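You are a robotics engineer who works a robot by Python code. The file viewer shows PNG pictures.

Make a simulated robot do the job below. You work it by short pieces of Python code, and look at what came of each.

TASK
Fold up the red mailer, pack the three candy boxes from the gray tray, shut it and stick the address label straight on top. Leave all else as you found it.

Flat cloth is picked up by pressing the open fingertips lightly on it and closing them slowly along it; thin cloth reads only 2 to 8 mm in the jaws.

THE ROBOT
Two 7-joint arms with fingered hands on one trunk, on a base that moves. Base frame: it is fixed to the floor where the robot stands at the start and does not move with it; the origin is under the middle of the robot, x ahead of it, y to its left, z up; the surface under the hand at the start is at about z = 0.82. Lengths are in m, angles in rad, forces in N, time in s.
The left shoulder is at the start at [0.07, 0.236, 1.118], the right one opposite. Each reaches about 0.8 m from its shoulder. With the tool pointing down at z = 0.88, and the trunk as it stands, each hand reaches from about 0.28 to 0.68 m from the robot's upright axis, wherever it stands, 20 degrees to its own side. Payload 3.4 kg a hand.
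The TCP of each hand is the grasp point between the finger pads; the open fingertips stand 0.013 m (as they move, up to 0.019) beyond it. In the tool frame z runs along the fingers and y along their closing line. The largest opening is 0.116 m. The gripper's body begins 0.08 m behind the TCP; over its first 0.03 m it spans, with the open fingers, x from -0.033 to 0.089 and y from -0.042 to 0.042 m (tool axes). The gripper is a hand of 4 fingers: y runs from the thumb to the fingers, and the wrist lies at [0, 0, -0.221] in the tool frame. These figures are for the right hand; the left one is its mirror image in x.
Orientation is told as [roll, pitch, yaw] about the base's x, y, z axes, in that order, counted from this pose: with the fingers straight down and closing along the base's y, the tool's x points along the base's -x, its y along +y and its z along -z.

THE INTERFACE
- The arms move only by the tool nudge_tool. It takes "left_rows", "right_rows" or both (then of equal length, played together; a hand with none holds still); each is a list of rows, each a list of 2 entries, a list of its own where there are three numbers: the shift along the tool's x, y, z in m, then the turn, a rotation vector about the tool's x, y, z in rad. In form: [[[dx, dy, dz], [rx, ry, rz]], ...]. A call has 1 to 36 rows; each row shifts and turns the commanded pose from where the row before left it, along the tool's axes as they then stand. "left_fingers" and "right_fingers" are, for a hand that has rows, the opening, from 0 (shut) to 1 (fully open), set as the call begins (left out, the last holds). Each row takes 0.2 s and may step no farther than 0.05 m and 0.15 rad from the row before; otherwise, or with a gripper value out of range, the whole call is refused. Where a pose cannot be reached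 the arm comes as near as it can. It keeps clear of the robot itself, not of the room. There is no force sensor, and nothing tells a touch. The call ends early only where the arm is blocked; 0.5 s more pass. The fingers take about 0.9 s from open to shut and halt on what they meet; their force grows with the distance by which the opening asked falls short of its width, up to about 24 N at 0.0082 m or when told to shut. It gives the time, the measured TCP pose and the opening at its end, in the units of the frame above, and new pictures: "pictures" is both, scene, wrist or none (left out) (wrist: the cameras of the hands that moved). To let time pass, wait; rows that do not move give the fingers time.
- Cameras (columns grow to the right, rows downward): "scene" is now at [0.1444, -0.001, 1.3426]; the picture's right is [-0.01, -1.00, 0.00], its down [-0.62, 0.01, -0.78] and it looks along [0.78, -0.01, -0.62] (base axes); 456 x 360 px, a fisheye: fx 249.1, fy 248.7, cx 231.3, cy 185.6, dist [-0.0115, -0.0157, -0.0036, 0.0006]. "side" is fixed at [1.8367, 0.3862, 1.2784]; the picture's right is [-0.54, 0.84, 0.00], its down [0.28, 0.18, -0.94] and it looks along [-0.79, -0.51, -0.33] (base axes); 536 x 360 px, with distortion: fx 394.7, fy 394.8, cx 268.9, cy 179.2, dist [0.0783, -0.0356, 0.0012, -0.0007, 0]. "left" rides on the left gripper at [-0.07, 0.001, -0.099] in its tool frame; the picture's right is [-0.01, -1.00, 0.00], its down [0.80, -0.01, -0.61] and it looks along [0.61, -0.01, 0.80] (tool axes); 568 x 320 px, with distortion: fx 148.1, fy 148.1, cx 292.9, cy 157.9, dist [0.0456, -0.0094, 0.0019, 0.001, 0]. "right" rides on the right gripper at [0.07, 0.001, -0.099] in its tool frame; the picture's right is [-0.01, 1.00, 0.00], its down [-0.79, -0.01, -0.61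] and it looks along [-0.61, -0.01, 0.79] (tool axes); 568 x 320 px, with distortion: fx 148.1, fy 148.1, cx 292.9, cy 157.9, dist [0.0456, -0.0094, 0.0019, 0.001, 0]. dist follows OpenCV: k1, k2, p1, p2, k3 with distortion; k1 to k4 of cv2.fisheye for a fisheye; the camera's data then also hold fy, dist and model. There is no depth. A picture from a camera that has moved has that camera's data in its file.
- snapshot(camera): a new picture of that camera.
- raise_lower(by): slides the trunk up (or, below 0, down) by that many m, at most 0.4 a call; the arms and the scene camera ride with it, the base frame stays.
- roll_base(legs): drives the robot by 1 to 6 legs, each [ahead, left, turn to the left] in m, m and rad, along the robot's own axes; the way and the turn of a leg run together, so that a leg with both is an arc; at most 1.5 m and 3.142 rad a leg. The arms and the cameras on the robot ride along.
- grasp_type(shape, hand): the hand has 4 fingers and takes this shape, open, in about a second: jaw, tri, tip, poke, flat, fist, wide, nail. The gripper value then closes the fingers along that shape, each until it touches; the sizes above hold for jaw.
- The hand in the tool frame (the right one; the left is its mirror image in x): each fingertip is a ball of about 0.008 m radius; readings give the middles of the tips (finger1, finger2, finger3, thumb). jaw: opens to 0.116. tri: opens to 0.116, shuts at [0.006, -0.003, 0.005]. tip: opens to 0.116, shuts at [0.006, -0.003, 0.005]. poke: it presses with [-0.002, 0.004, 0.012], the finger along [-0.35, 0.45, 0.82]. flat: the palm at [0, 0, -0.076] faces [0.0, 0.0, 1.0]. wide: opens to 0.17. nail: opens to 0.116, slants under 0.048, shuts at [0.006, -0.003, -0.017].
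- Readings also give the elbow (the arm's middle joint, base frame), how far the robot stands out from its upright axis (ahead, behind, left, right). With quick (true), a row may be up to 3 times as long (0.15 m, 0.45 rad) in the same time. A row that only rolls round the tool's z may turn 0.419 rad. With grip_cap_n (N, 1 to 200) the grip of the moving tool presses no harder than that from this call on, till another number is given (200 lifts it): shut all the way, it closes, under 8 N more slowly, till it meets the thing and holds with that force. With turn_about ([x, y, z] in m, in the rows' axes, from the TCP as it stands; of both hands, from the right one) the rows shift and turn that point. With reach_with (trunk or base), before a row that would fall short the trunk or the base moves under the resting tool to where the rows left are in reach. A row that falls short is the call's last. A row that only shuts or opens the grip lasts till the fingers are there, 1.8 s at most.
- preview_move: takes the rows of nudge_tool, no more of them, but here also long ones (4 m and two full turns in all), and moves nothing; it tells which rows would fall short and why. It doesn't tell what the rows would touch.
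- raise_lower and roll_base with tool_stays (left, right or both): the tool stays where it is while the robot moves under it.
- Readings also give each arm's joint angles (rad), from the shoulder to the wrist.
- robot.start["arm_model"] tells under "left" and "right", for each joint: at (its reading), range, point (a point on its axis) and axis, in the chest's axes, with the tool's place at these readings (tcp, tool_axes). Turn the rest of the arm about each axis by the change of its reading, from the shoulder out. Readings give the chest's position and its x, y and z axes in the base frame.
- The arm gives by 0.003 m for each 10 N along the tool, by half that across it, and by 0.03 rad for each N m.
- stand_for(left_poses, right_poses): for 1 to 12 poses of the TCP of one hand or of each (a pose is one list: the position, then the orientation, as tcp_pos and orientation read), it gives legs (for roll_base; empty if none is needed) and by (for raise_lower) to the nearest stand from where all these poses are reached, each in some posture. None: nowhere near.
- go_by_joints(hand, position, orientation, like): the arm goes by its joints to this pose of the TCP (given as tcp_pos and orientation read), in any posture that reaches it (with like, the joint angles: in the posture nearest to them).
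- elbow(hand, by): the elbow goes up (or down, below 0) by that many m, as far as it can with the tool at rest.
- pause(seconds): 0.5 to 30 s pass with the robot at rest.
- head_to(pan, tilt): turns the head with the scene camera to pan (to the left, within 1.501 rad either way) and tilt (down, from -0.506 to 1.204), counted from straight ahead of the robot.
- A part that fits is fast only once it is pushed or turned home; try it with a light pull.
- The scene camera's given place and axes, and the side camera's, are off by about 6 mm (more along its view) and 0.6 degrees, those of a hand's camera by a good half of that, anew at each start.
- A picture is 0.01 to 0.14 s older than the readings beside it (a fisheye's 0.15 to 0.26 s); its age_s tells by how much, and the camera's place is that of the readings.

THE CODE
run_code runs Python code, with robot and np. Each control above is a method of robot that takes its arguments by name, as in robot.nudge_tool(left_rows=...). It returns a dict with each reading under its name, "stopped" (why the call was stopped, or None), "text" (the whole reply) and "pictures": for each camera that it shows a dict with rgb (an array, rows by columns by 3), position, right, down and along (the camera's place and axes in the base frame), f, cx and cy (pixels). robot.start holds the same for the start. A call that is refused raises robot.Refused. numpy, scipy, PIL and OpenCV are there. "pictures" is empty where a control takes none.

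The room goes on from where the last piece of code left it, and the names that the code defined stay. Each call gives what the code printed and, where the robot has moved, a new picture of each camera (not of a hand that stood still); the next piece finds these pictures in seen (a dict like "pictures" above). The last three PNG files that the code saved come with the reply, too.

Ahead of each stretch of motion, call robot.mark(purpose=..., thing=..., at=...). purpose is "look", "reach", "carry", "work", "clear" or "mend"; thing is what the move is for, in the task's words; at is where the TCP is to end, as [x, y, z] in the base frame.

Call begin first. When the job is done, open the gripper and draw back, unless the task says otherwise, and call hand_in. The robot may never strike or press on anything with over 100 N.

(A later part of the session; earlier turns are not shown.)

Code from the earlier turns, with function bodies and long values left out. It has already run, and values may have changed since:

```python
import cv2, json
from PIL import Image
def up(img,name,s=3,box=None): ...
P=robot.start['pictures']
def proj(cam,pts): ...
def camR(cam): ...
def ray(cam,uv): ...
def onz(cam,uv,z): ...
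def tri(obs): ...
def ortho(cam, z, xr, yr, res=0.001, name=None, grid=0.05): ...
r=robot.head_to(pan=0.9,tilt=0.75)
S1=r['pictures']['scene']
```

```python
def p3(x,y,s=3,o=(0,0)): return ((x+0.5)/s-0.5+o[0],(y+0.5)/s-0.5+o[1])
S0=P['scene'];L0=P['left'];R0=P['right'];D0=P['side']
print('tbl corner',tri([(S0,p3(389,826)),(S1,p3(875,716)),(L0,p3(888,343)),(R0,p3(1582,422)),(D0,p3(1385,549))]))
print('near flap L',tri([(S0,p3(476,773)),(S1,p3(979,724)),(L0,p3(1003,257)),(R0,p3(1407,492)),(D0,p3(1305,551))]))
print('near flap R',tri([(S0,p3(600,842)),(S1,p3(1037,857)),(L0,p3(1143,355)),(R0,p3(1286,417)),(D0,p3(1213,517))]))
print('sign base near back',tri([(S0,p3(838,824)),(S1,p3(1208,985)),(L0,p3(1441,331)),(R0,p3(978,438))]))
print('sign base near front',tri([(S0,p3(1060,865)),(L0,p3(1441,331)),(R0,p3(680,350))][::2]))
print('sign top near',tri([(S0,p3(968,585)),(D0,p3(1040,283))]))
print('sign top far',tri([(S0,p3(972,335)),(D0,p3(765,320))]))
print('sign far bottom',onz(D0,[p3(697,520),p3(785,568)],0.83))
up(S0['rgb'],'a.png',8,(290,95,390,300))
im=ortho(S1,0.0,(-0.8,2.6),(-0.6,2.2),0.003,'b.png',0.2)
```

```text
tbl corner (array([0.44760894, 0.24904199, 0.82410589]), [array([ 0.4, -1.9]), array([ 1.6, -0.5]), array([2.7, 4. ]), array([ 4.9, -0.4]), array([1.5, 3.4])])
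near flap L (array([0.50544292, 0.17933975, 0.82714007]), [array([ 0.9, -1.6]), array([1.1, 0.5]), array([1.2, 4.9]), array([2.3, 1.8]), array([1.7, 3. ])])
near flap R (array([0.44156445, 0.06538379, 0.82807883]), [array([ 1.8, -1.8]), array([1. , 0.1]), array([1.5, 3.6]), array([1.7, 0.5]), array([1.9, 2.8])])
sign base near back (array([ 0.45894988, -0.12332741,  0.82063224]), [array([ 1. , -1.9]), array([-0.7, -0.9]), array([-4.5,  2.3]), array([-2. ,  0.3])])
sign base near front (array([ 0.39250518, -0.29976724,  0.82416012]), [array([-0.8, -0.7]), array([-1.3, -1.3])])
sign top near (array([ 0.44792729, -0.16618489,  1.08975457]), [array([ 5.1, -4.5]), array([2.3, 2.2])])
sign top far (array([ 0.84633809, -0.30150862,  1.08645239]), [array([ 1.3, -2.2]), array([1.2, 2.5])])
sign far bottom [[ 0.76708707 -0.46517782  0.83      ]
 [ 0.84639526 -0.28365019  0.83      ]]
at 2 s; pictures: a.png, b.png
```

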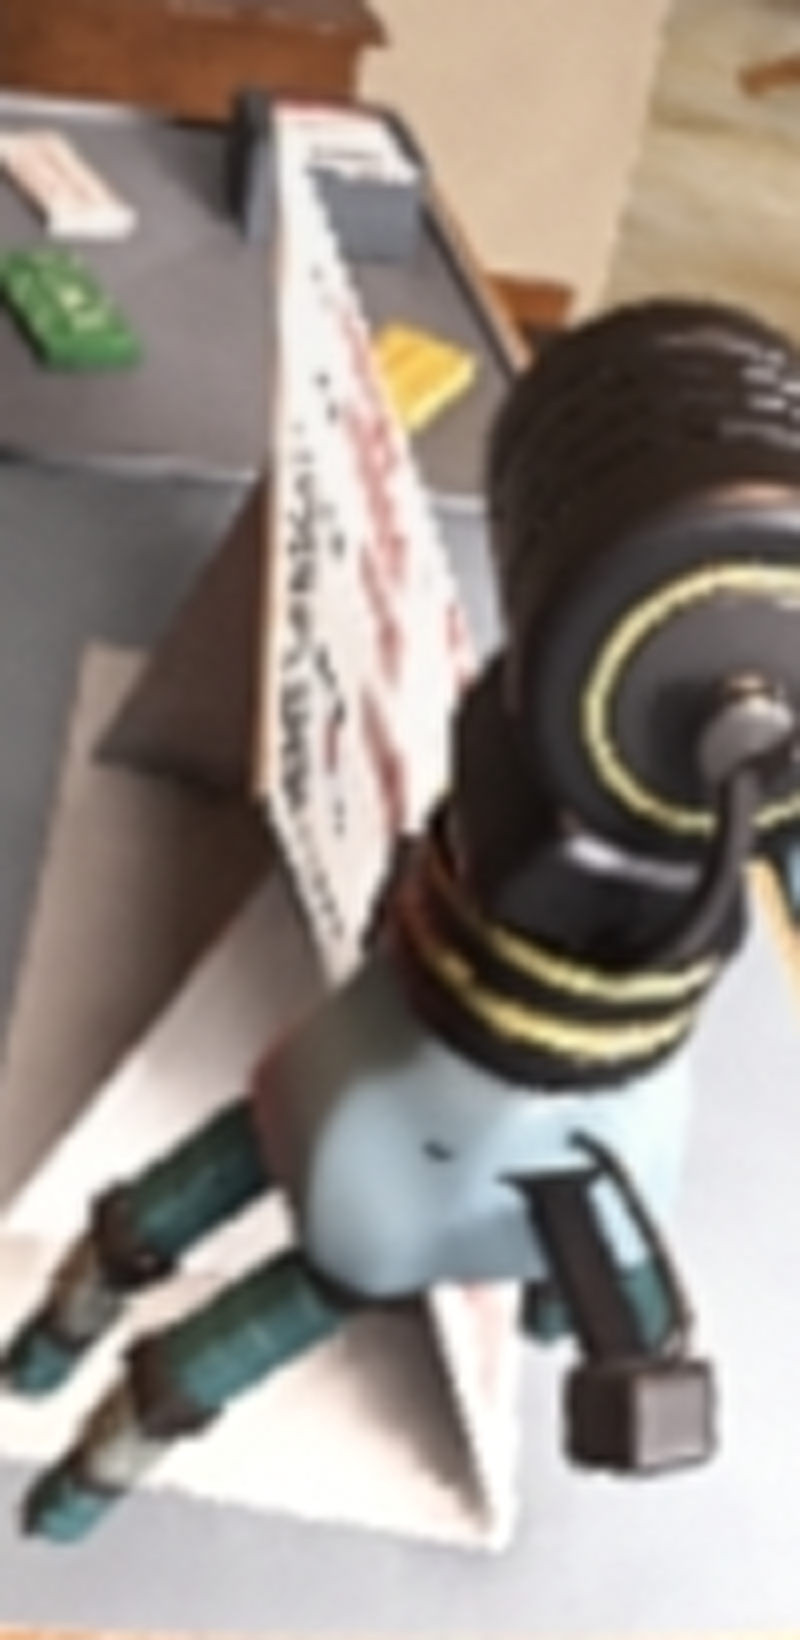

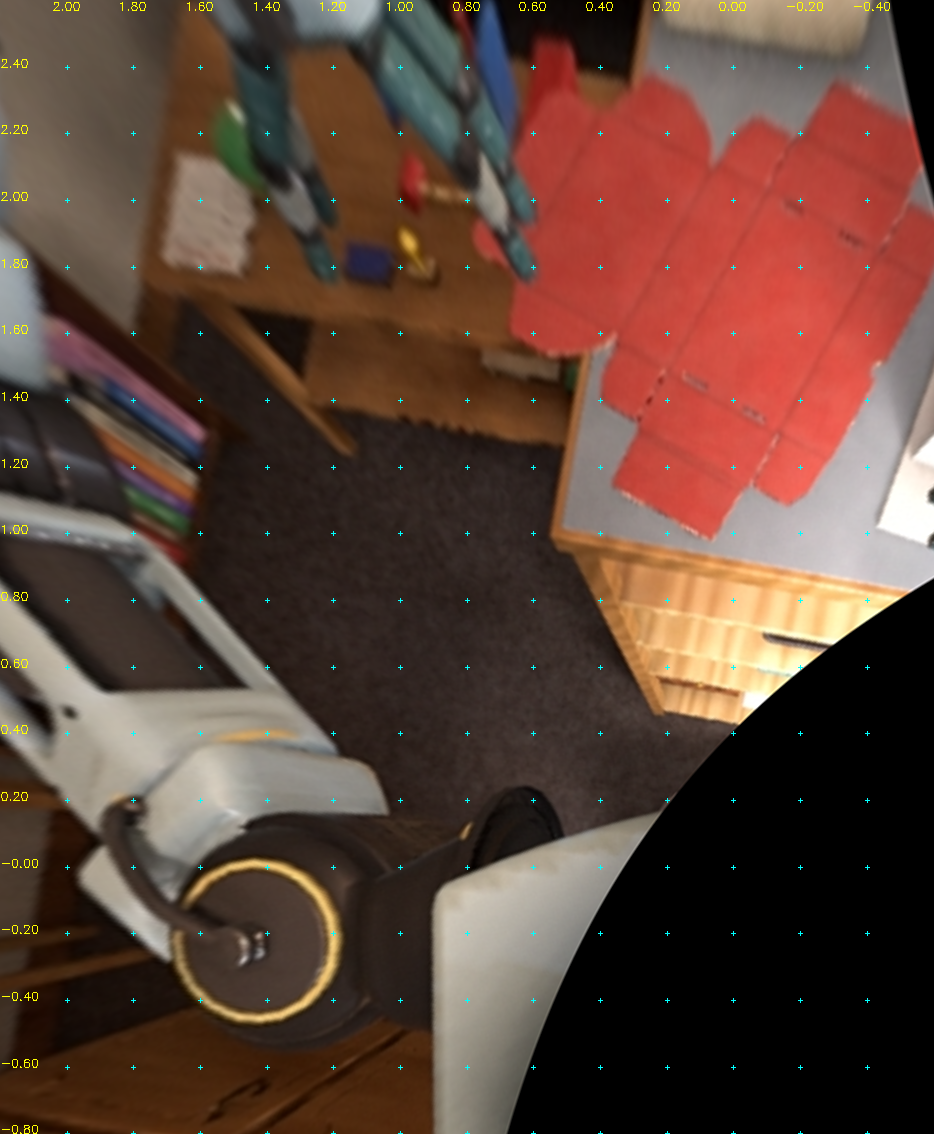

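```python
def rect(cam,o,a,b,w,h):
    s,t=np.meshgrid(np.linspace(-0.05,1.05,w),np.linspace(-0.05,1.05,h))
    pts=np.array(o)+s[...,None]*np.array(a)+t[...,None]*np.array(b)
    uv=proj(cam,pts).astype(np.float32); return cv2.remap(cam['rgb'],uv[...,0],uv[...,1],cv2.INTER_CUBIC)
tn=onz(S0,[p3(968,585)],1.09)[0]; tf=onz(S0,[p3(972,335)],1.09)[0]; bn=onz(S0,[p3(1060,865)],0.824)[0]
print(tn,tf,bn)
a=rect(S0,tn,tf-tn,bn-tn,900,640); b=rect(R0,tn,tf-tn,bn-tn,900,640)
Image.fromarray(np.vstack([a,b])).save('a.png')
ortho(L0,0.826,(0.4,0.75),(-0.15,0.3),0.0004,'b.png',0.05)
ortho(S1,0.826,(0.4,1.0),(-0.22,0.36),0.0005,'c.png',0.05)
```

```text
[ 0.43634989 -0.15306077  1.09      ] [ 0.81632443 -0.28564671  1.09      ] [ 0.39023328 -0.30139801  0.824     ]
at 2 s; pictures: a.png, b.png, c.png
```

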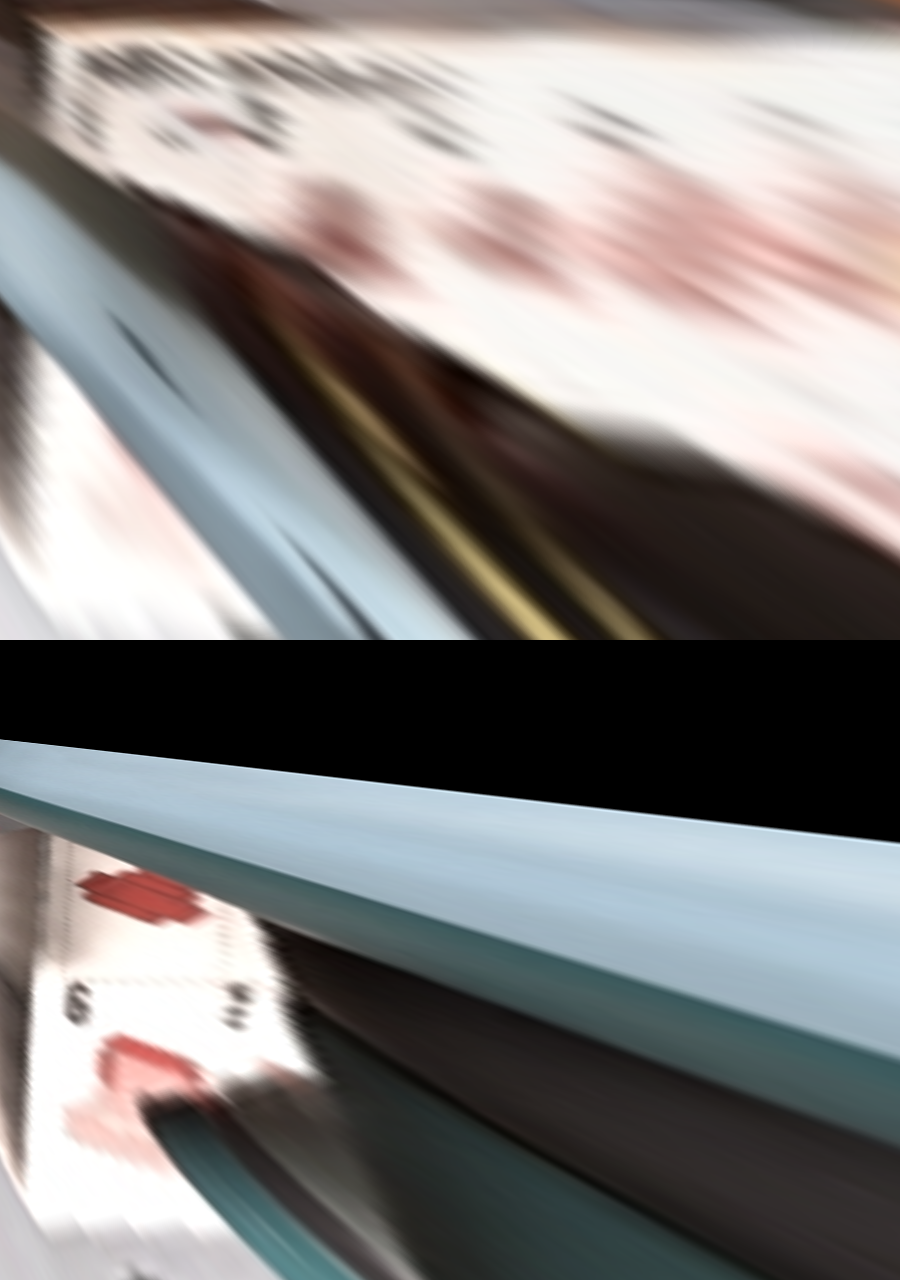

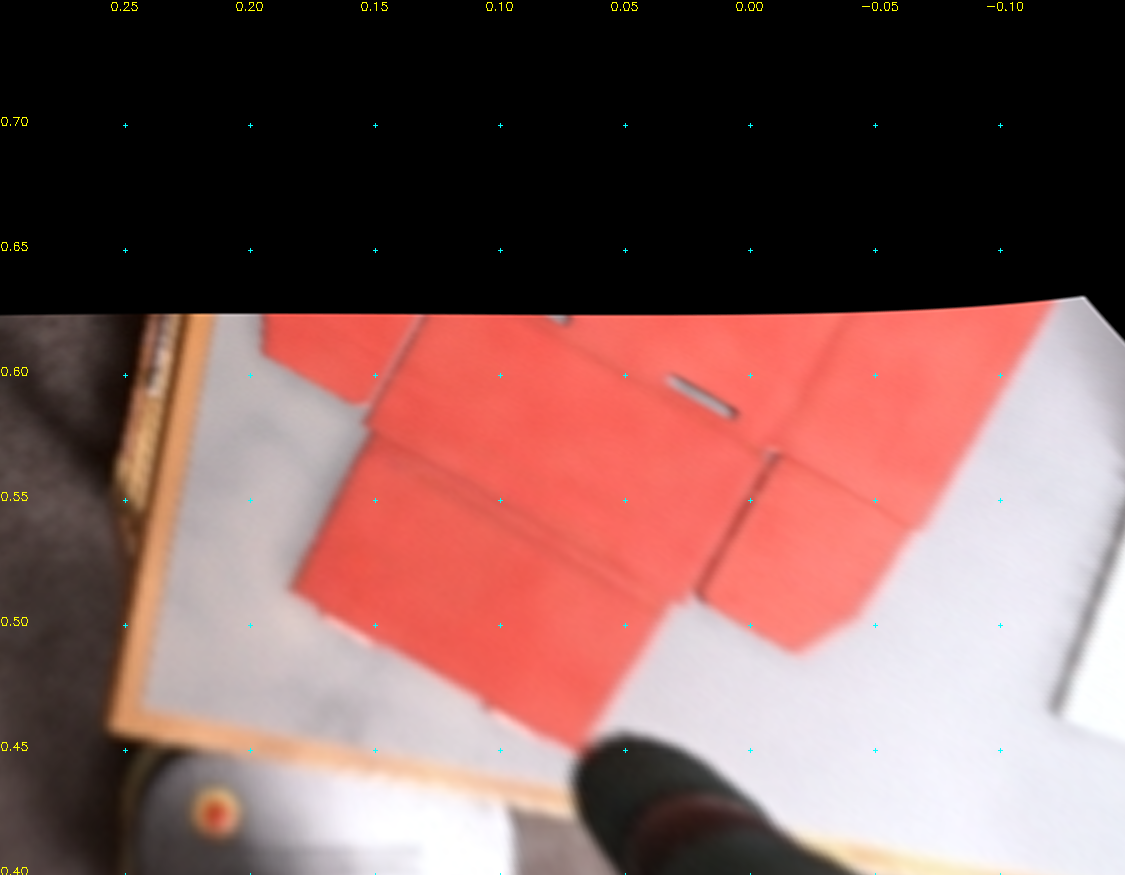

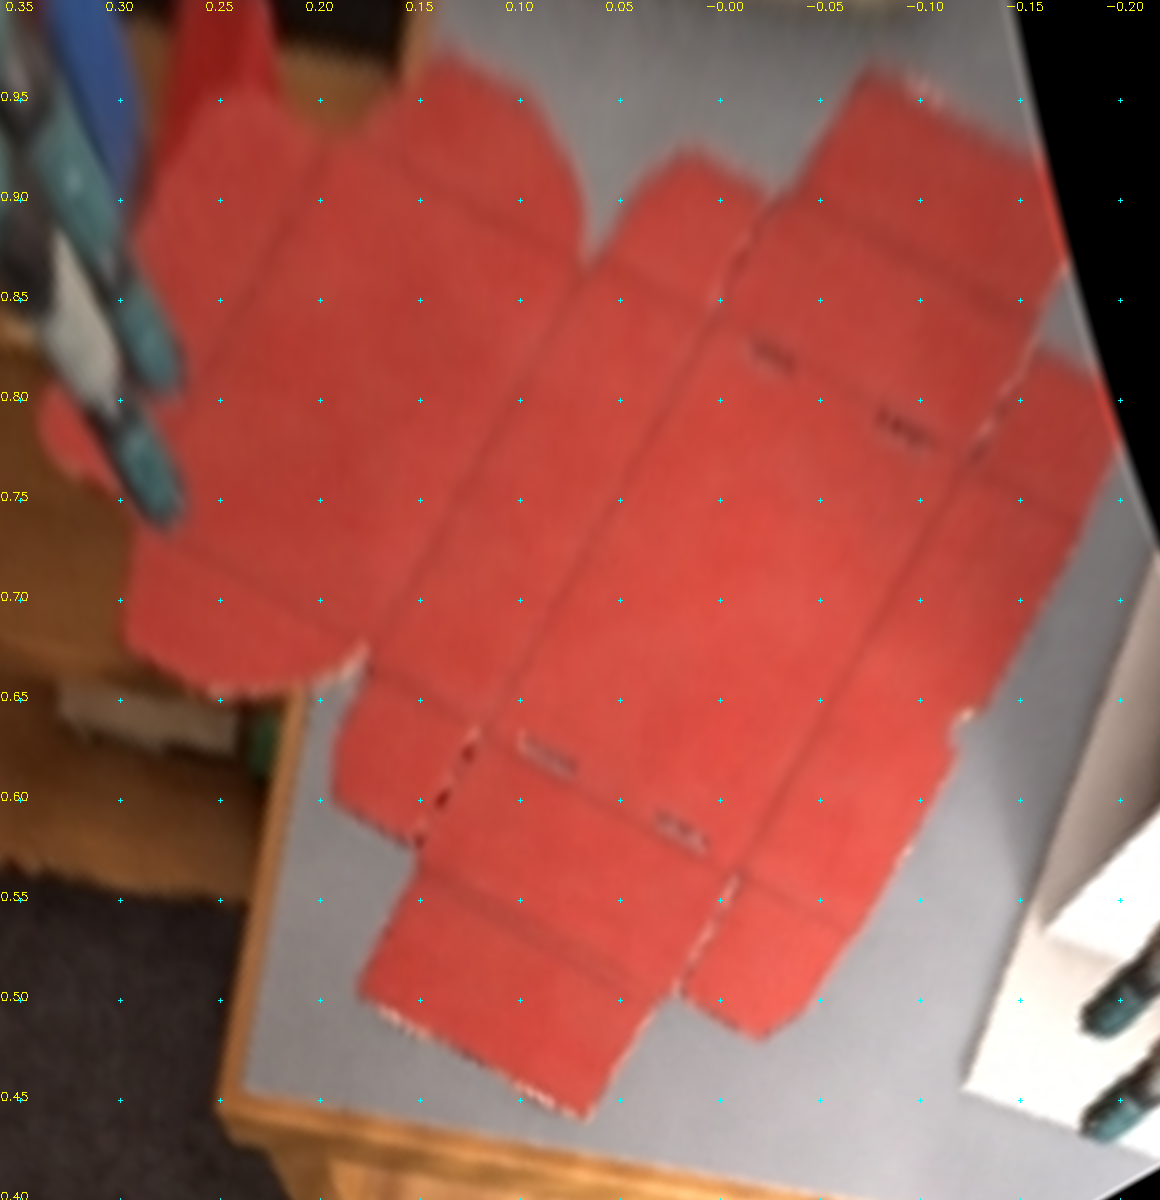

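```python
from scipy.spatial.transform import Rotation as Rot, Slerp
from scipy.interpolate import PchipInterpolator
R_0=np.diag([-1.,1.,-1.])
def RR(o): return Rot.from_euler('xyz',o).as_matrix()@R_0
def OO(R): return Rot.from_matrix(R@R_0).as_euler('xyz')
def Rz(a): return Rot.from_euler('z',a).as_matrix()
def Rax(ax,a): ax=np.array(ax,float); return Rot.from_rotvec(ax/np.linalg.norm(ax)*a).as_matrix()
rad=np.radians; deg=np.degrees
last=dict(r); CMD={}
def meas(h,r=None):
    r=r or last; return np.array(r[h+'_tcp_pos'],float),RR(r[h+'_orientation'])
def sync(hs=('left','right')):
    for h in hs: CMD[h]=meas(h)
sync()
def dense(start,wps,v=0.04,w=0.12,n=None,ease=True):
    """smooth path through waypoints -> list of poses, one per row"""
    ps=[start[0]]+[np.array(a[0],float) for a in wps]; Rs=[start[1]]+[a[1] for a in wps]
    seg=[max(np.linalg.norm(ps[i+1]-ps[i])/v,Rot.from_matrix(Rs[i].T@Rs[i+1]).magnitude()/w,1e-3) for i in range(len(wps))]
    T=np.r_[0,np.cumsum(seg)]
    fp=PchipInterpolator(T,np.array(ps)) if len(ps)>2 else (lambda t:ps[0]+(ps[1]-ps[0])*t/T[-1])
    fr=Slerp(T,Rot.from_matrix(np.array(Rs)))
    N=n or int(np.ceil(T[-1]+(1 if ease and T[-1]>2 else 0)-1e-6))
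    N=max(N,1)
    while True:
        wt=np.ones(N)
        if ease and N>3: wt[0]=wt[-1]=0.5
        ts=np.minimum(np.cumsum(wt)/wt.sum()*T[-1],T[-1])
        out=[(np.array(fp(t)),fr(t).as_matrix()) for t in ts]
        rw=torows(start,out)
        if max(np.linalg.norm(a[0]) for a in rw)<0.0495 and max(np.linalg.norm(a[1]) for a in rw)<0.148: return out
        N+=1
def torows(start,poses):
    p,R=start; rows=[]
    for q,Q in poses:
        rows.append([(R.T@(q-p)).tolist(),Rot.from_matrix(R.T@Q).as_rotvec().tolist()]); p,R=q,Q
    return rows
def plan(left=None,right=None,**k):
    W={h:x for h,x in (('left',left),('right',right)) if x is not None}
    D={h:dense(CMD[h],x,**k) for h,x in W.items()}
    N=max(len(d) for d in D.values())
    for _ in range(3):
        k2=dict(k); k2['n']=N
        D={h:dense(CMD[h],x,**k2) for h,x in W.items()}
        N2=max(len(d) for d in D.values())
        if N2==N: break
        N=N2
    return D
def prev(D,start=None):
    start=start or CMD
    kw={}
    for h,d in D.items():
        if len(d)>36:
            idx=np.unique(np.round(np.linspace(0,len(d)-1,36)).astype(int)); d=[d[i] for i in idx]
        kw[h+'_rows']=torows(start[h],d)
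    print(robot.preview_move(**kw)['text'])
LOG=[]
def status(r=None,hs=('left','right')):
    r=r or last
    for h in hs:
        p,R=meas(h,r); e=p-CMD[h][0]; er=Rot.from_matrix(R@CMD[h][1].T).as_rotvec()
        print(h,p.round(4),'rpy',np.round(r[h+'_orientation'],3),'err mm',(e*1000).round(1),'rad',er.round(3),'w',r[h+'_gripper_width'],'q',r[h+'_joint angles'],'elb',r[h+'_elbow'])
    print('t',r['time_s'],'stopped',r['stopped'],'base',r['robot x, y, heading'],'chest',r['chest position'])
def play(D,lf=None,rf=None,pictures=None,quiet=False,**kw):
    global last
    N=len(next(iter(D.values())))
    nchunk=int(np.ceil(N/36)); size=int(np.ceil(N/nchunk))
    for i in range(0,N,size):
        a=dict(kw)
        for h,d in D.items(): a[h+'_rows']=torows(CMD[h],d[i:i+size])
        if i==0:
            if lf is not None: a['left_fingers']=float(lf)
            if rf is not None: a['right_fingers']=float(rf)
        if pictures and i+size>=N: a['pictures']=pictures
        r=robot.nudge_tool(**a); last=r; LOG.append(r)
        for h,d in D.items(): CMD[h]=d[min(i+size,N)-1]
        if r['stopped']:
            print('STOPPED',r['text']); status(r); sync(D.keys()); return r
    if not quiet: status(r,tuple(D.keys()))
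    return r
def go(left=None,right=None,lf=None,rf=None,pictures=None,v=0.04,w=0.12,n=None,ease=True,**kw):
    return play(plan(left,right,v=v,w=w,n=n,ease=ease),lf,rf,pictures,**kw)
def handcam(h,p,R):
    sx=1 if h=='right' else -1
    c=dict(P[h]); p0,R0_=meas(h,robot.start)
    c['position']=p+R@(R0_.T@(P[h]['position']-p0))
    for k in ('right','down','along'): c[k]=R@R0_.T@P[h][k]
    return c
tf=np.array([0.825,-0.292,1.09])
Rv=Rz(rad(50))@Rax([0,1,0],rad(-42))@R_0
pv=np.array([0.42,-0.43,1.135])
c=handcam('right',pv,Rv); print(c['position'])
print(proj(c,[tn,tf,bn,bn+tf-tn,[0.5,-0.2,1.04]]).round())
WV=[([0.335,-0.30,1.0],Rz(rad(15))@Rax([0,1,0],rad(-12))@R_0),([0.36,-0.40,1.08],Rz(rad(35))@Rax([0,1,0],rad(-30))@R_0),(pv,Rv)]
D=plan(right=WV); print(len(D['right'])); prev(D)
```

```text
[ 0.34375513 -0.52133182  1.16072856]
[[365. 155.]
 [227. 165.]
 [356. -19.]
 [186.  57.]
 [329. 135.]]
11
every row is in reach
right fingertips at the last pose, as now bent (base frame): [[0.361, -0.396, 1.118], [0.379, -0.375, 1.143], [0.48, -0.46, 1.144], [0.462, -0.481, 1.118]]
at 2 s; pictures: scene, side
```

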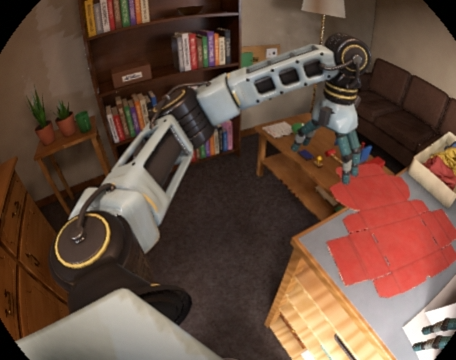

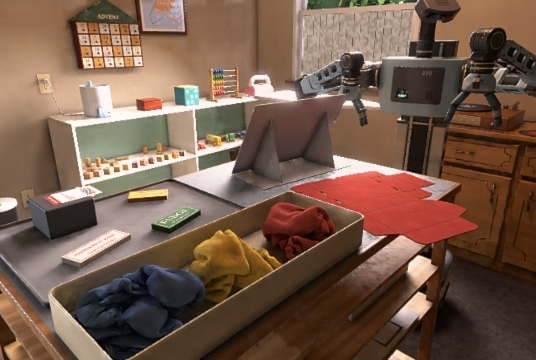

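```python
Rv=Rz(rad(58))@Rax([0,1,0],rad(-45))@R_0
pv=np.array([0.50,-0.38,1.10])
c=handcam('right',pv,Rv); print(c['position'])
print(proj(c,[tn,tf,bn,bn+tf-tn,[0.5,-0.2,1.04]]).round())
WV=[([0.335,-0.30,1.0],Rz(rad(15))@Rax([0,1,0],rad(-12))@R_0),([0.38,-0.39,1.07],Rz(rad(38))@Rax([0,1,0],rad(-30))@R_0),(pv,Rv)]
D=plan(right=WV); prev(D)
robot.mark(purpose='look',thing='folding instructions on the card',at=pv.tolist())
r=play(D,pictures='wrist')
C=r['pictures']['right']; RC1=C
up(C['rgb'],'a.png',3)
Image.fromarray(rect(C,tn,tf-tn,bn-tn,1260,930)).save('b.png')
```

```text
[ 0.43658092 -0.48205786  1.11946671]
[[388. 162.]
 [201. 167.]
 [418. -98.]
 [130.  -0.]
 [345. 135.]]
every row is in reach
right fingertips at the last pose, as now bent (base frame): [[0.437, -0.354, 1.082], [0.451, -0.331, 1.109], [0.563, -0.401, 1.109], [0.549, -0.424, 1.083]]
right [ 0.5007 -0.3806  1.0999] rpy [ 0.002 -0.785  1.012] err mm [ 0.7 -0.6 -0.1] rad [0.    0.001 0.001] w 0.1158 q [1.318, 1.396, -0.845, 1.497, -1.044, 1.524, 0.759] elb [0.1404, -0.5031, 1.1146]
t 4.8 stopped None base [0.0025, -0.002, 0.004] chest [0.0018, -0.0013, 1.1201]
at 5 s; pictures: scene, right, side, a.png, b.png
```

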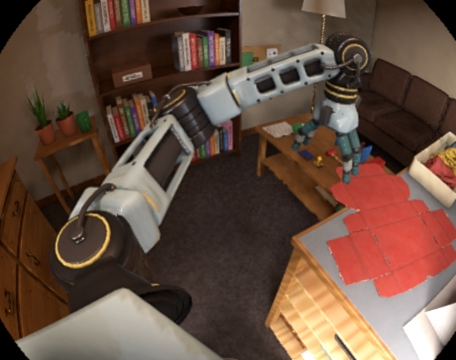

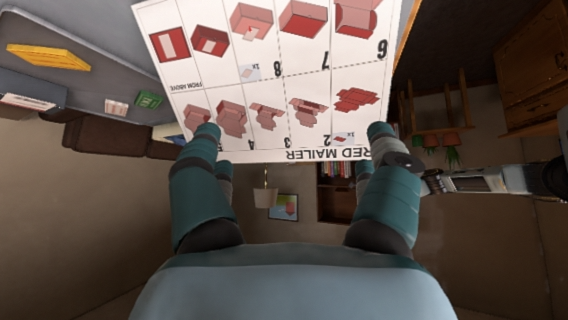

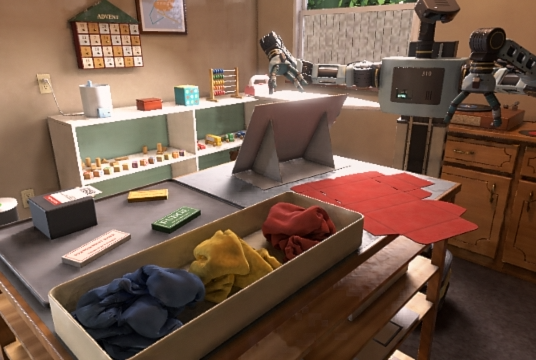

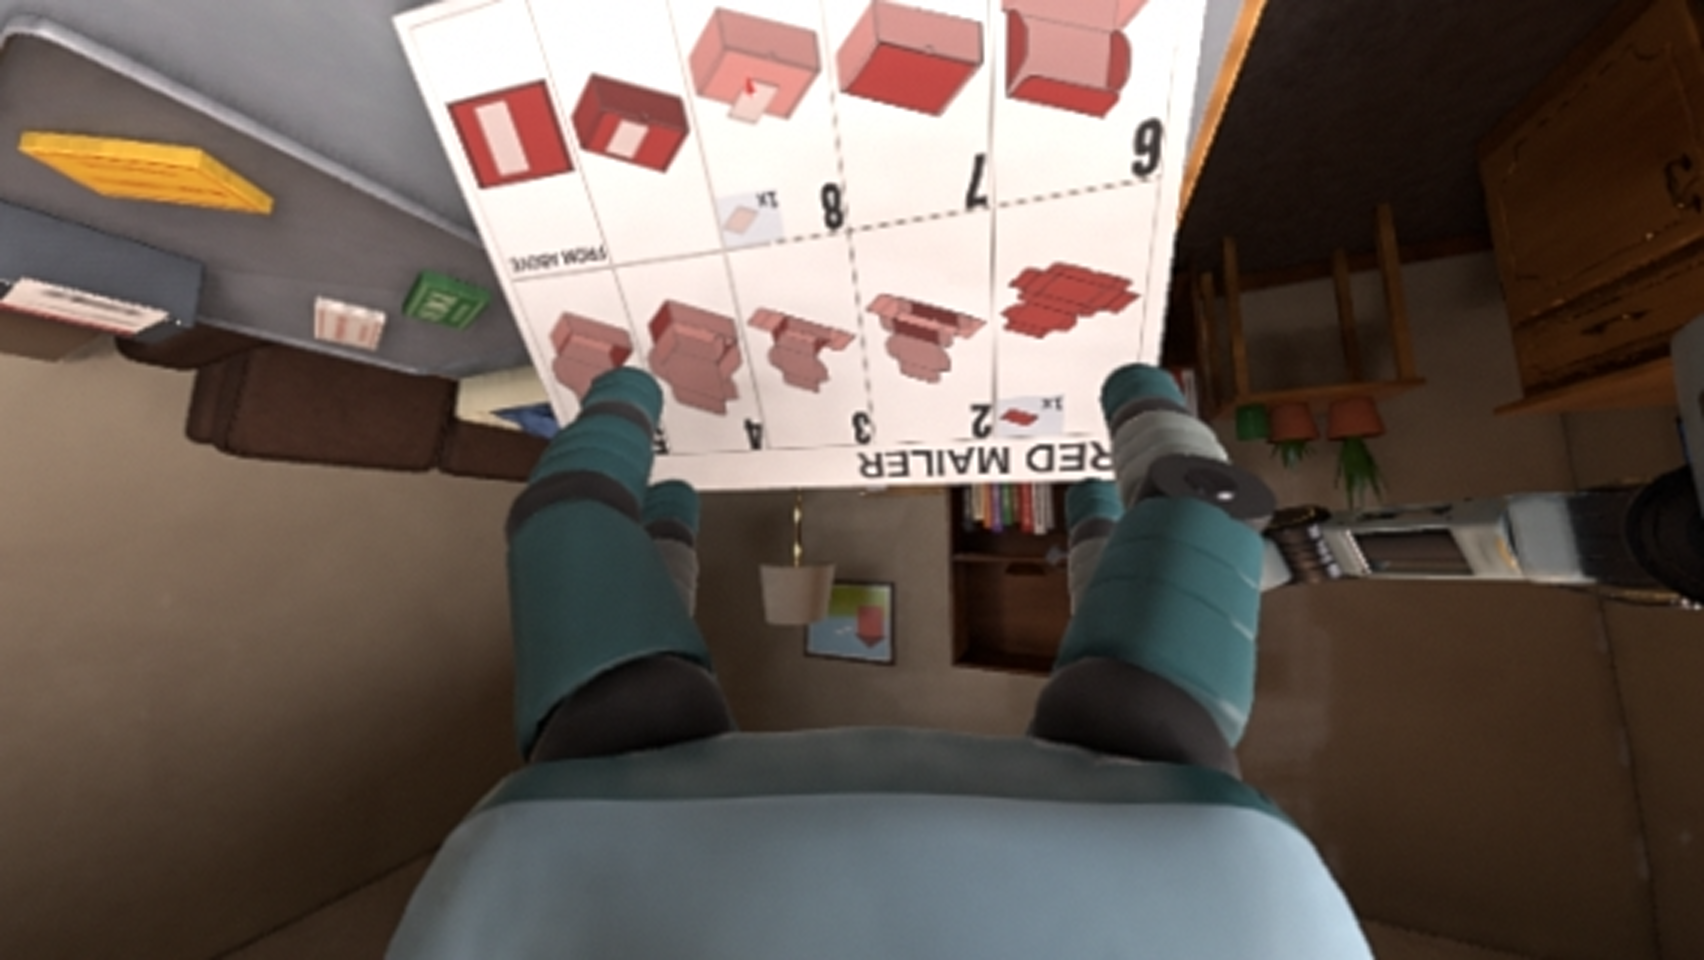

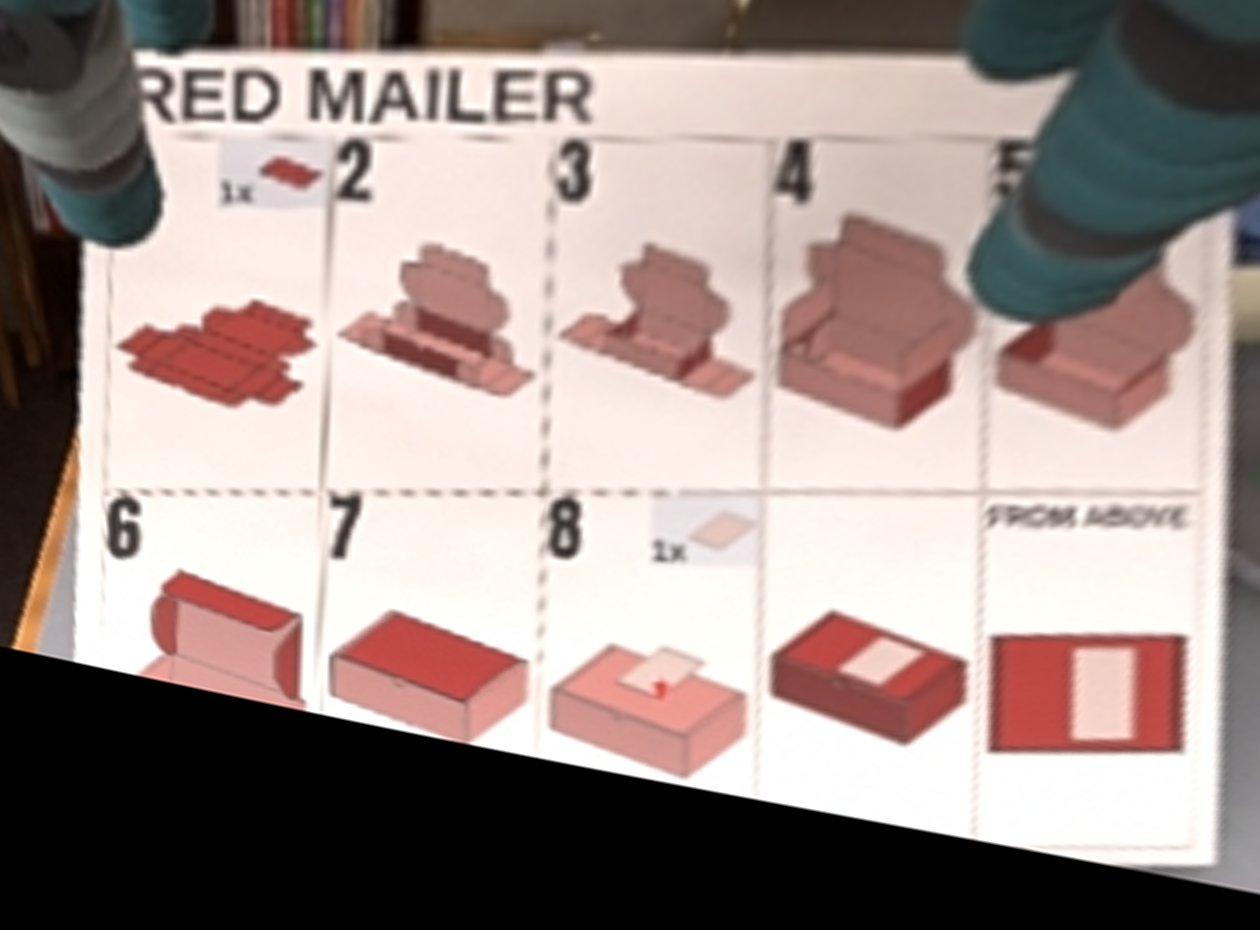

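```python
def leg_to(x,y,th,cur=None):
    x0,y0,t0=cur or last['robot x, y, heading']
    d=Rz(-t0)[:2,:2]@np.array([x-x0,y-y0]); a=(th-t0+np.pi)%(2*np.pi)-np.pi
    if abs(a)<1e-4: return [d[0],d[1],0.0]
    V=np.array([[np.sin(a),-(1-np.cos(a))],[1-np.cos(a),np.sin(a)]])/a
    w=np.linalg.solve(V,d); return [float(w[0]),float(w[1]),float(a)]
robot.mark(purpose='reach',thing='red mailer',at=[0.48,-0.19,1.2])
last=robot.raise_lower(by=0.09); sync(); status()
lg=leg_to(0.21,0.385,rad(-28)); print(lg)
last=robot.roll_base(legs=[lg]); sync(); status()
last=robot.head_to(pan=-0.05,tilt=0.92); sync()
S2=last['pictures']['scene']
print(last['text'])
ortho(S2,0.826,(0.4,1.0),(-0.22,0.36),0.0005,'c.png',0.05)
```

```text
left [0.5077 0.2594 1.1315] rpy [0.001 0.003 0.   ] err mm [0. 0. 0.] rad [0. 0. 0.] w 0.1159 q [1.581, 0.817, -1.143, 1.527, -1.583, 2.007, -0.862] elb [0.2757, 0.4146, 1.219]
right [ 0.4991 -0.3804  1.1891] rpy [ 0.005 -0.786  1.011] err mm [0. 0. 0.] rad [0. 0. 0.] w 0.1158 q [1.367, 1.407, -0.908, 1.501, -1.03, 1.513, 0.752] elb [0.1374, -0.5026, 1.2108]
t 6.6 stopped None base [0.0025, -0.002, 0.004] chest [0.0025, -0.0003, 1.2115]
[0.10966966195733358, 0.42982117384147434, -0.4926921905584125]
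left [0.7773 0.3652 1.1303] rpy [ 0.003  0.002 -0.499] err mm [0. 0. 0.] rad [0. 0. 0.] w 0.1159 q [1.583, 0.817, -1.141, 1.529, -1.581, 2.007, -0.86] elb [0.652, 0.6142, 1.223]
right [ 0.4656 -0.1919  1.1897] rpy [ 0.003 -0.787  0.514] err mm [0. 0. 0.] rad [0. 0. 0.] w 0.1158 q [1.368, 1.405, -0.906, 1.497, -1.03, 1.515, 0.754] elb [0.0915, -0.1258, 1.2103]
t 9.5 stopped None base [0.2098, 0.38, -0.499] chest [0.2115, 0.3782, 1.2104]
time_s: 11.1
left_tcp_pos: [0.7779, 0.367, 1.1314]
left_orientation: [0.001, 0.002, -0.499]
left_gripper_width: 0.1159
left_shape: jaw
left_fingertips: [[-0.0188, 0.0663, 0.0045], [0.0194, 0.0661, 0.005], [0.019, -0.0656, 0.0054], [-0.0192, -0.066, 0.0049]]
left_joint angles: [1.583, 0.817, -1.141, 1.529, -1.581, 2.007, -0.86]
left_elbow: [0.652, 0.6142, 1.223]
right_tcp_pos: [0.4658, -0.1926, 1.1897]
right_orientation: [0.004, -0.785, 0.512]
right_gripper_width: 0.1158
right_shape: jaw
right_fingertips: [[0.0185, 0.066, 0.0057], [-0.0192, 0.0663, 0.0052], [-0.019, -0.066, 0.0043], [0.0189, -0.0657, 0.0049]]
right_joint angles: [1.368, 1.405, -0.906, 1.497, -1.03, 1.515, 0.754]
right_elbow: [0.0915, -0.1258, 1.2103]
trunk travel left (down, up): [-0.714, 0.226]
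robot x, y, heading: [0.2098, 0.38, -0.499]
stands out: [0.602, 0.263, 0.491, 0.576]
chest position: [0.2119, 0.3794, 1.2103]
chest axes: [[0.8786, -0.4776, -0.0026], [0.4776, 0.8786, 0.0007], [0.002, -0.0019, 1.0]]
head pan, tilt: [-0.051, 0.918]
at 11 s; pictures: scene, right, left, side, c.png
```

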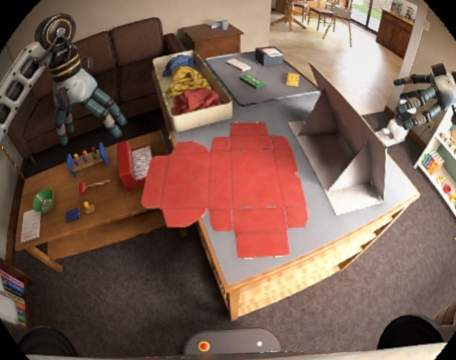

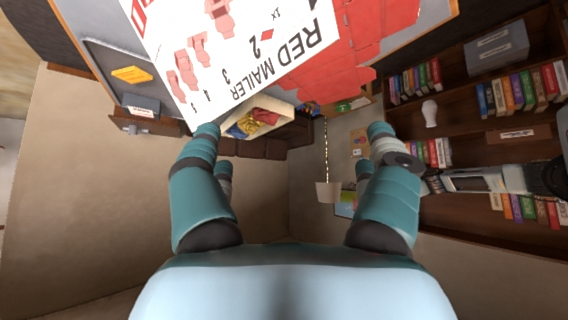

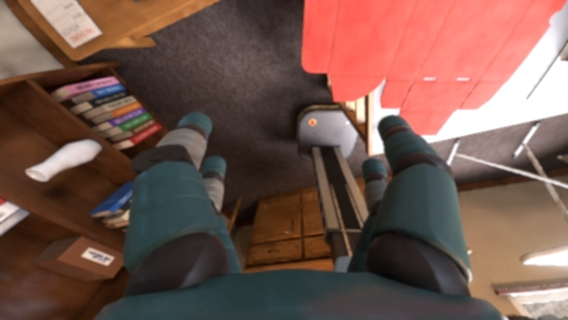

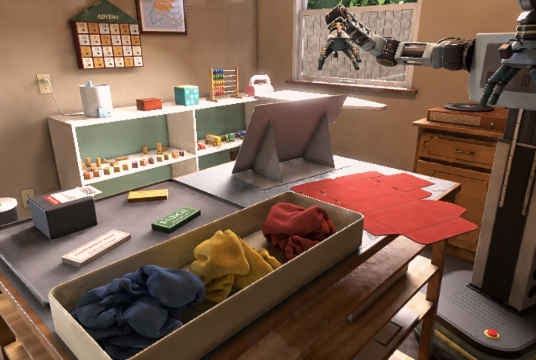

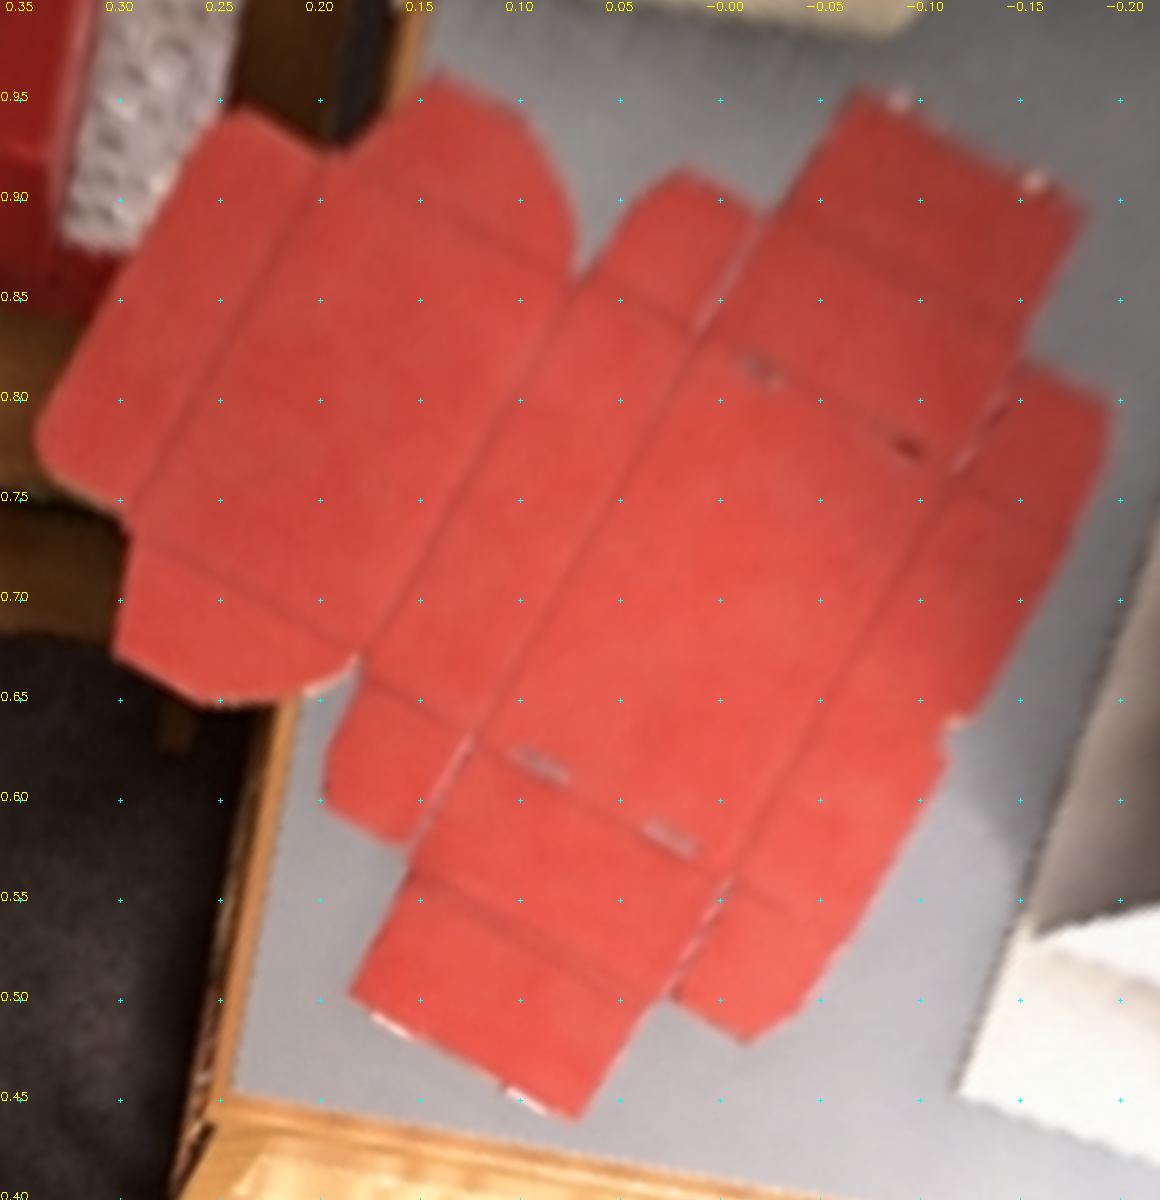

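```python
L2=seen['left'];R2=seen['right']
AM=robot.start['arm_model']
def chestT(r=None):
    r=r or last; return np.array(r['chest position']),np.array(r['chest axes']).T
def fk(h,q,ch=None):
    m=AM[h]; R=np.eye(3); t=np.zeros(3); pts=[]
    for i in range(7):
        a=np.array(m['axis'][i]); p=np.array(m['point'][i]); pts.append(R@p+t)
        Ri=Rax(a,q[i]-m['at'][i]); t=t+R@(p-Ri@p); R=R@Ri
    p=R@np.array(m['tcp'])+t; Q=R@np.array(m['tool_axes']).T
    c,C=ch or chestT()
    return c+C@p,C@Q,np.array([c+C@x for x in pts])
from scipy.optimize import least_squares
def ik(h,p,R,q0,ch=None,wq=0.01):
    lo,hi=np.array(AM[h]['range']).T; q0=np.clip(q0,lo+1e-3,hi-1e-3)
    def f(q):
        a,A,_=fk(h,q,ch); return np.r_[(a-p)*10,Rot.from_matrix(A@R.T).as_rotvec()*2,(q-q0)*wq]
    s=least_squares(f,q0,bounds=(lo,hi)); return s.x,np.linalg.norm(s.fun[:3])/10,np.linalg.norm(s.fun[3:6])/2
for h in ('left','right'):
    p,Q,pts=fk(h,last[h+'_joint angles']); print(p.round(4),OO(Q).round(3),pts[3].round(3))
def simulate(h,poses,q=None,ch=None,every=1):
    q=np.array(last[h+'_joint angles']) if q is None else q
    for i,(p,R) in enumerate(poses):
        q,e,er=ik(h,p,R,q,ch)
        if i%every==0 or i==len(poses)-1:
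            pts=fk(h,q,ch)[2]; print(i,p.round(3),'q',q.round(2),'elb',pts[3].round(3),'wr',pts[5].round(3),'e %.4f %.3f'%(e,er))
    return q
def Rdown(yaw): return Rz(yaw)@R_0
D=plan(right=[([0.56,-0.04,1.14],Rz(rad(45))@Rax([0,1,0],rad(-20))@R_0),([0.665,0.02,0.97],Rdown(rad(60)))])
prev(D)
q=simulate('right',D['right'],every=3)
q=simulate('right',dense(D['right'][-1],[([0.69,0.005,0.82],Rdown(rad(60)))]),q,every=3)
```

```text
[0.7753 0.3685 1.1284] [-0.001 -0.002 -0.499] [0.651 0.616 1.221]
[ 0.464  -0.1905  1.1866] [ 0.001 -0.788  0.514] [ 0.092 -0.127  1.21 ]
every row is in reach
right fingertips at the last pose, as now bent (base frame): [[0.598, 0.038, 0.964], [0.617, 0.071, 0.964], [0.732, 0.005, 0.965], [0.713, -0.028, 0.965]]
0 [ 0.476 -0.172  1.189] q [ 1.4   1.35 -0.91  1.53 -1.08  1.55  0.81] elb [ 0.106 -0.13   1.21 ] wr [ 0.348 -0.248  1.352] e 0.0000 0.000
3 [ 0.536 -0.067  1.159] q [ 1.51  1.04 -1.03  1.66 -1.31  1.67  1.04] elb [ 0.192 -0.133  1.212] wr [ 0.46  -0.13   1.357] e 0.0000 0.000
6 [ 0.596 -0.011  1.1  ] q [ 1.55  0.71 -1.2   1.52 -1.49  1.72  1.03] elb [ 0.281 -0.106  1.211] wr [ 0.561 -0.048  1.315] e 0.0000 0.000
9 [0.655 0.019 0.991] q [ 1.48  0.38 -1.39  1.2  -1.69  1.64  0.86] elb [ 0.354 -0.052  1.186] wr [0.651 0.013 1.213] e 0.0000 0.000
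10 [0.665 0.02  0.97 ] q [ 1.46  0.31 -1.43  1.11 -1.72  1.62  0.81] elb [ 0.366 -0.038  1.18 ] wr [0.665 0.02  1.191] e 0.0000 0.000
0 [0.668 0.018 0.951] q [ 1.43  0.3  -1.44  1.07 -1.73  1.59  0.79] elb [ 0.368 -0.035  1.173] wr [0.668 0.018 1.173] e 0.0000 0.000
3 [0.687 0.007 0.839] q [ 1.28  0.1  -1.5   0.66 -1.79  1.36  0.59] elb [0.39  0.014 1.128] wr [0.687 0.007 1.06 ] e 0.0000 0.000
4 [0.69  0.005 0.82 ] q [ 1.25  0.03 -1.5   0.5  -1.78  1.32  0.52] elb [0.397 0.034 1.122] wr [0.69  0.005 1.041] e 0.0000 0.000
at 11 s; pictures: scene, side
```

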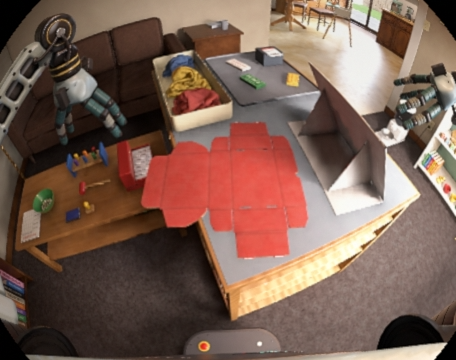

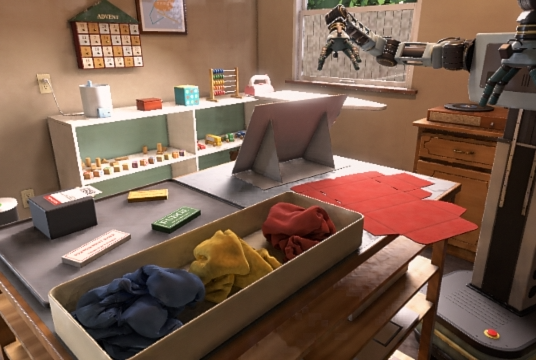

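```python
robot.mark(purpose='reach',thing='red mailer',at=[0.69,0.005,0.82])
last=robot.grasp_type(shape='wide',hand='right')
print(last['right_fingertips'],last['right_gripper_width'])
r=go(right=[([0.56,-0.04,1.16],Rz(rad(45))@Rax([0,1,0],rad(-20))@R_0),([0.665,0.02,0.97],Rdown(rad(60)))],pictures='both')
R3=r['pictures']['right']; S3=r['pictures']['scene']
up(R3['rgb'],'a.png',3)
ortho(R3,0.826,(0.4,1.0),(-0.22,0.36),0.0005,'c.png',0.05)
```

```text
[[0.0193, 0.0943, -0.0129], [-0.0189, 0.0936, -0.0128], [-0.0183, -0.0939, -0.0129], [0.0192, -0.0935, -0.0124]] 0.1702
right [0.6641 0.0212 0.9711] rpy [-2.000e-03 -1.000e-03  1.046e+00] err mm [-0.9  1.2  1.1] rad [-0.    -0.002 -0.001] w 0.1702 q [1.433, 0.325, -1.396, 1.141, -1.747, 1.63, 0.827] elb [0.365, -0.0392, 1.1739]
t 15.7 stopped None base [0.2098, 0.38, -0.499] chest [0.2143, 0.379, 1.2107]
at 16 s; pictures: scene, right, side, a.png, c.png
```

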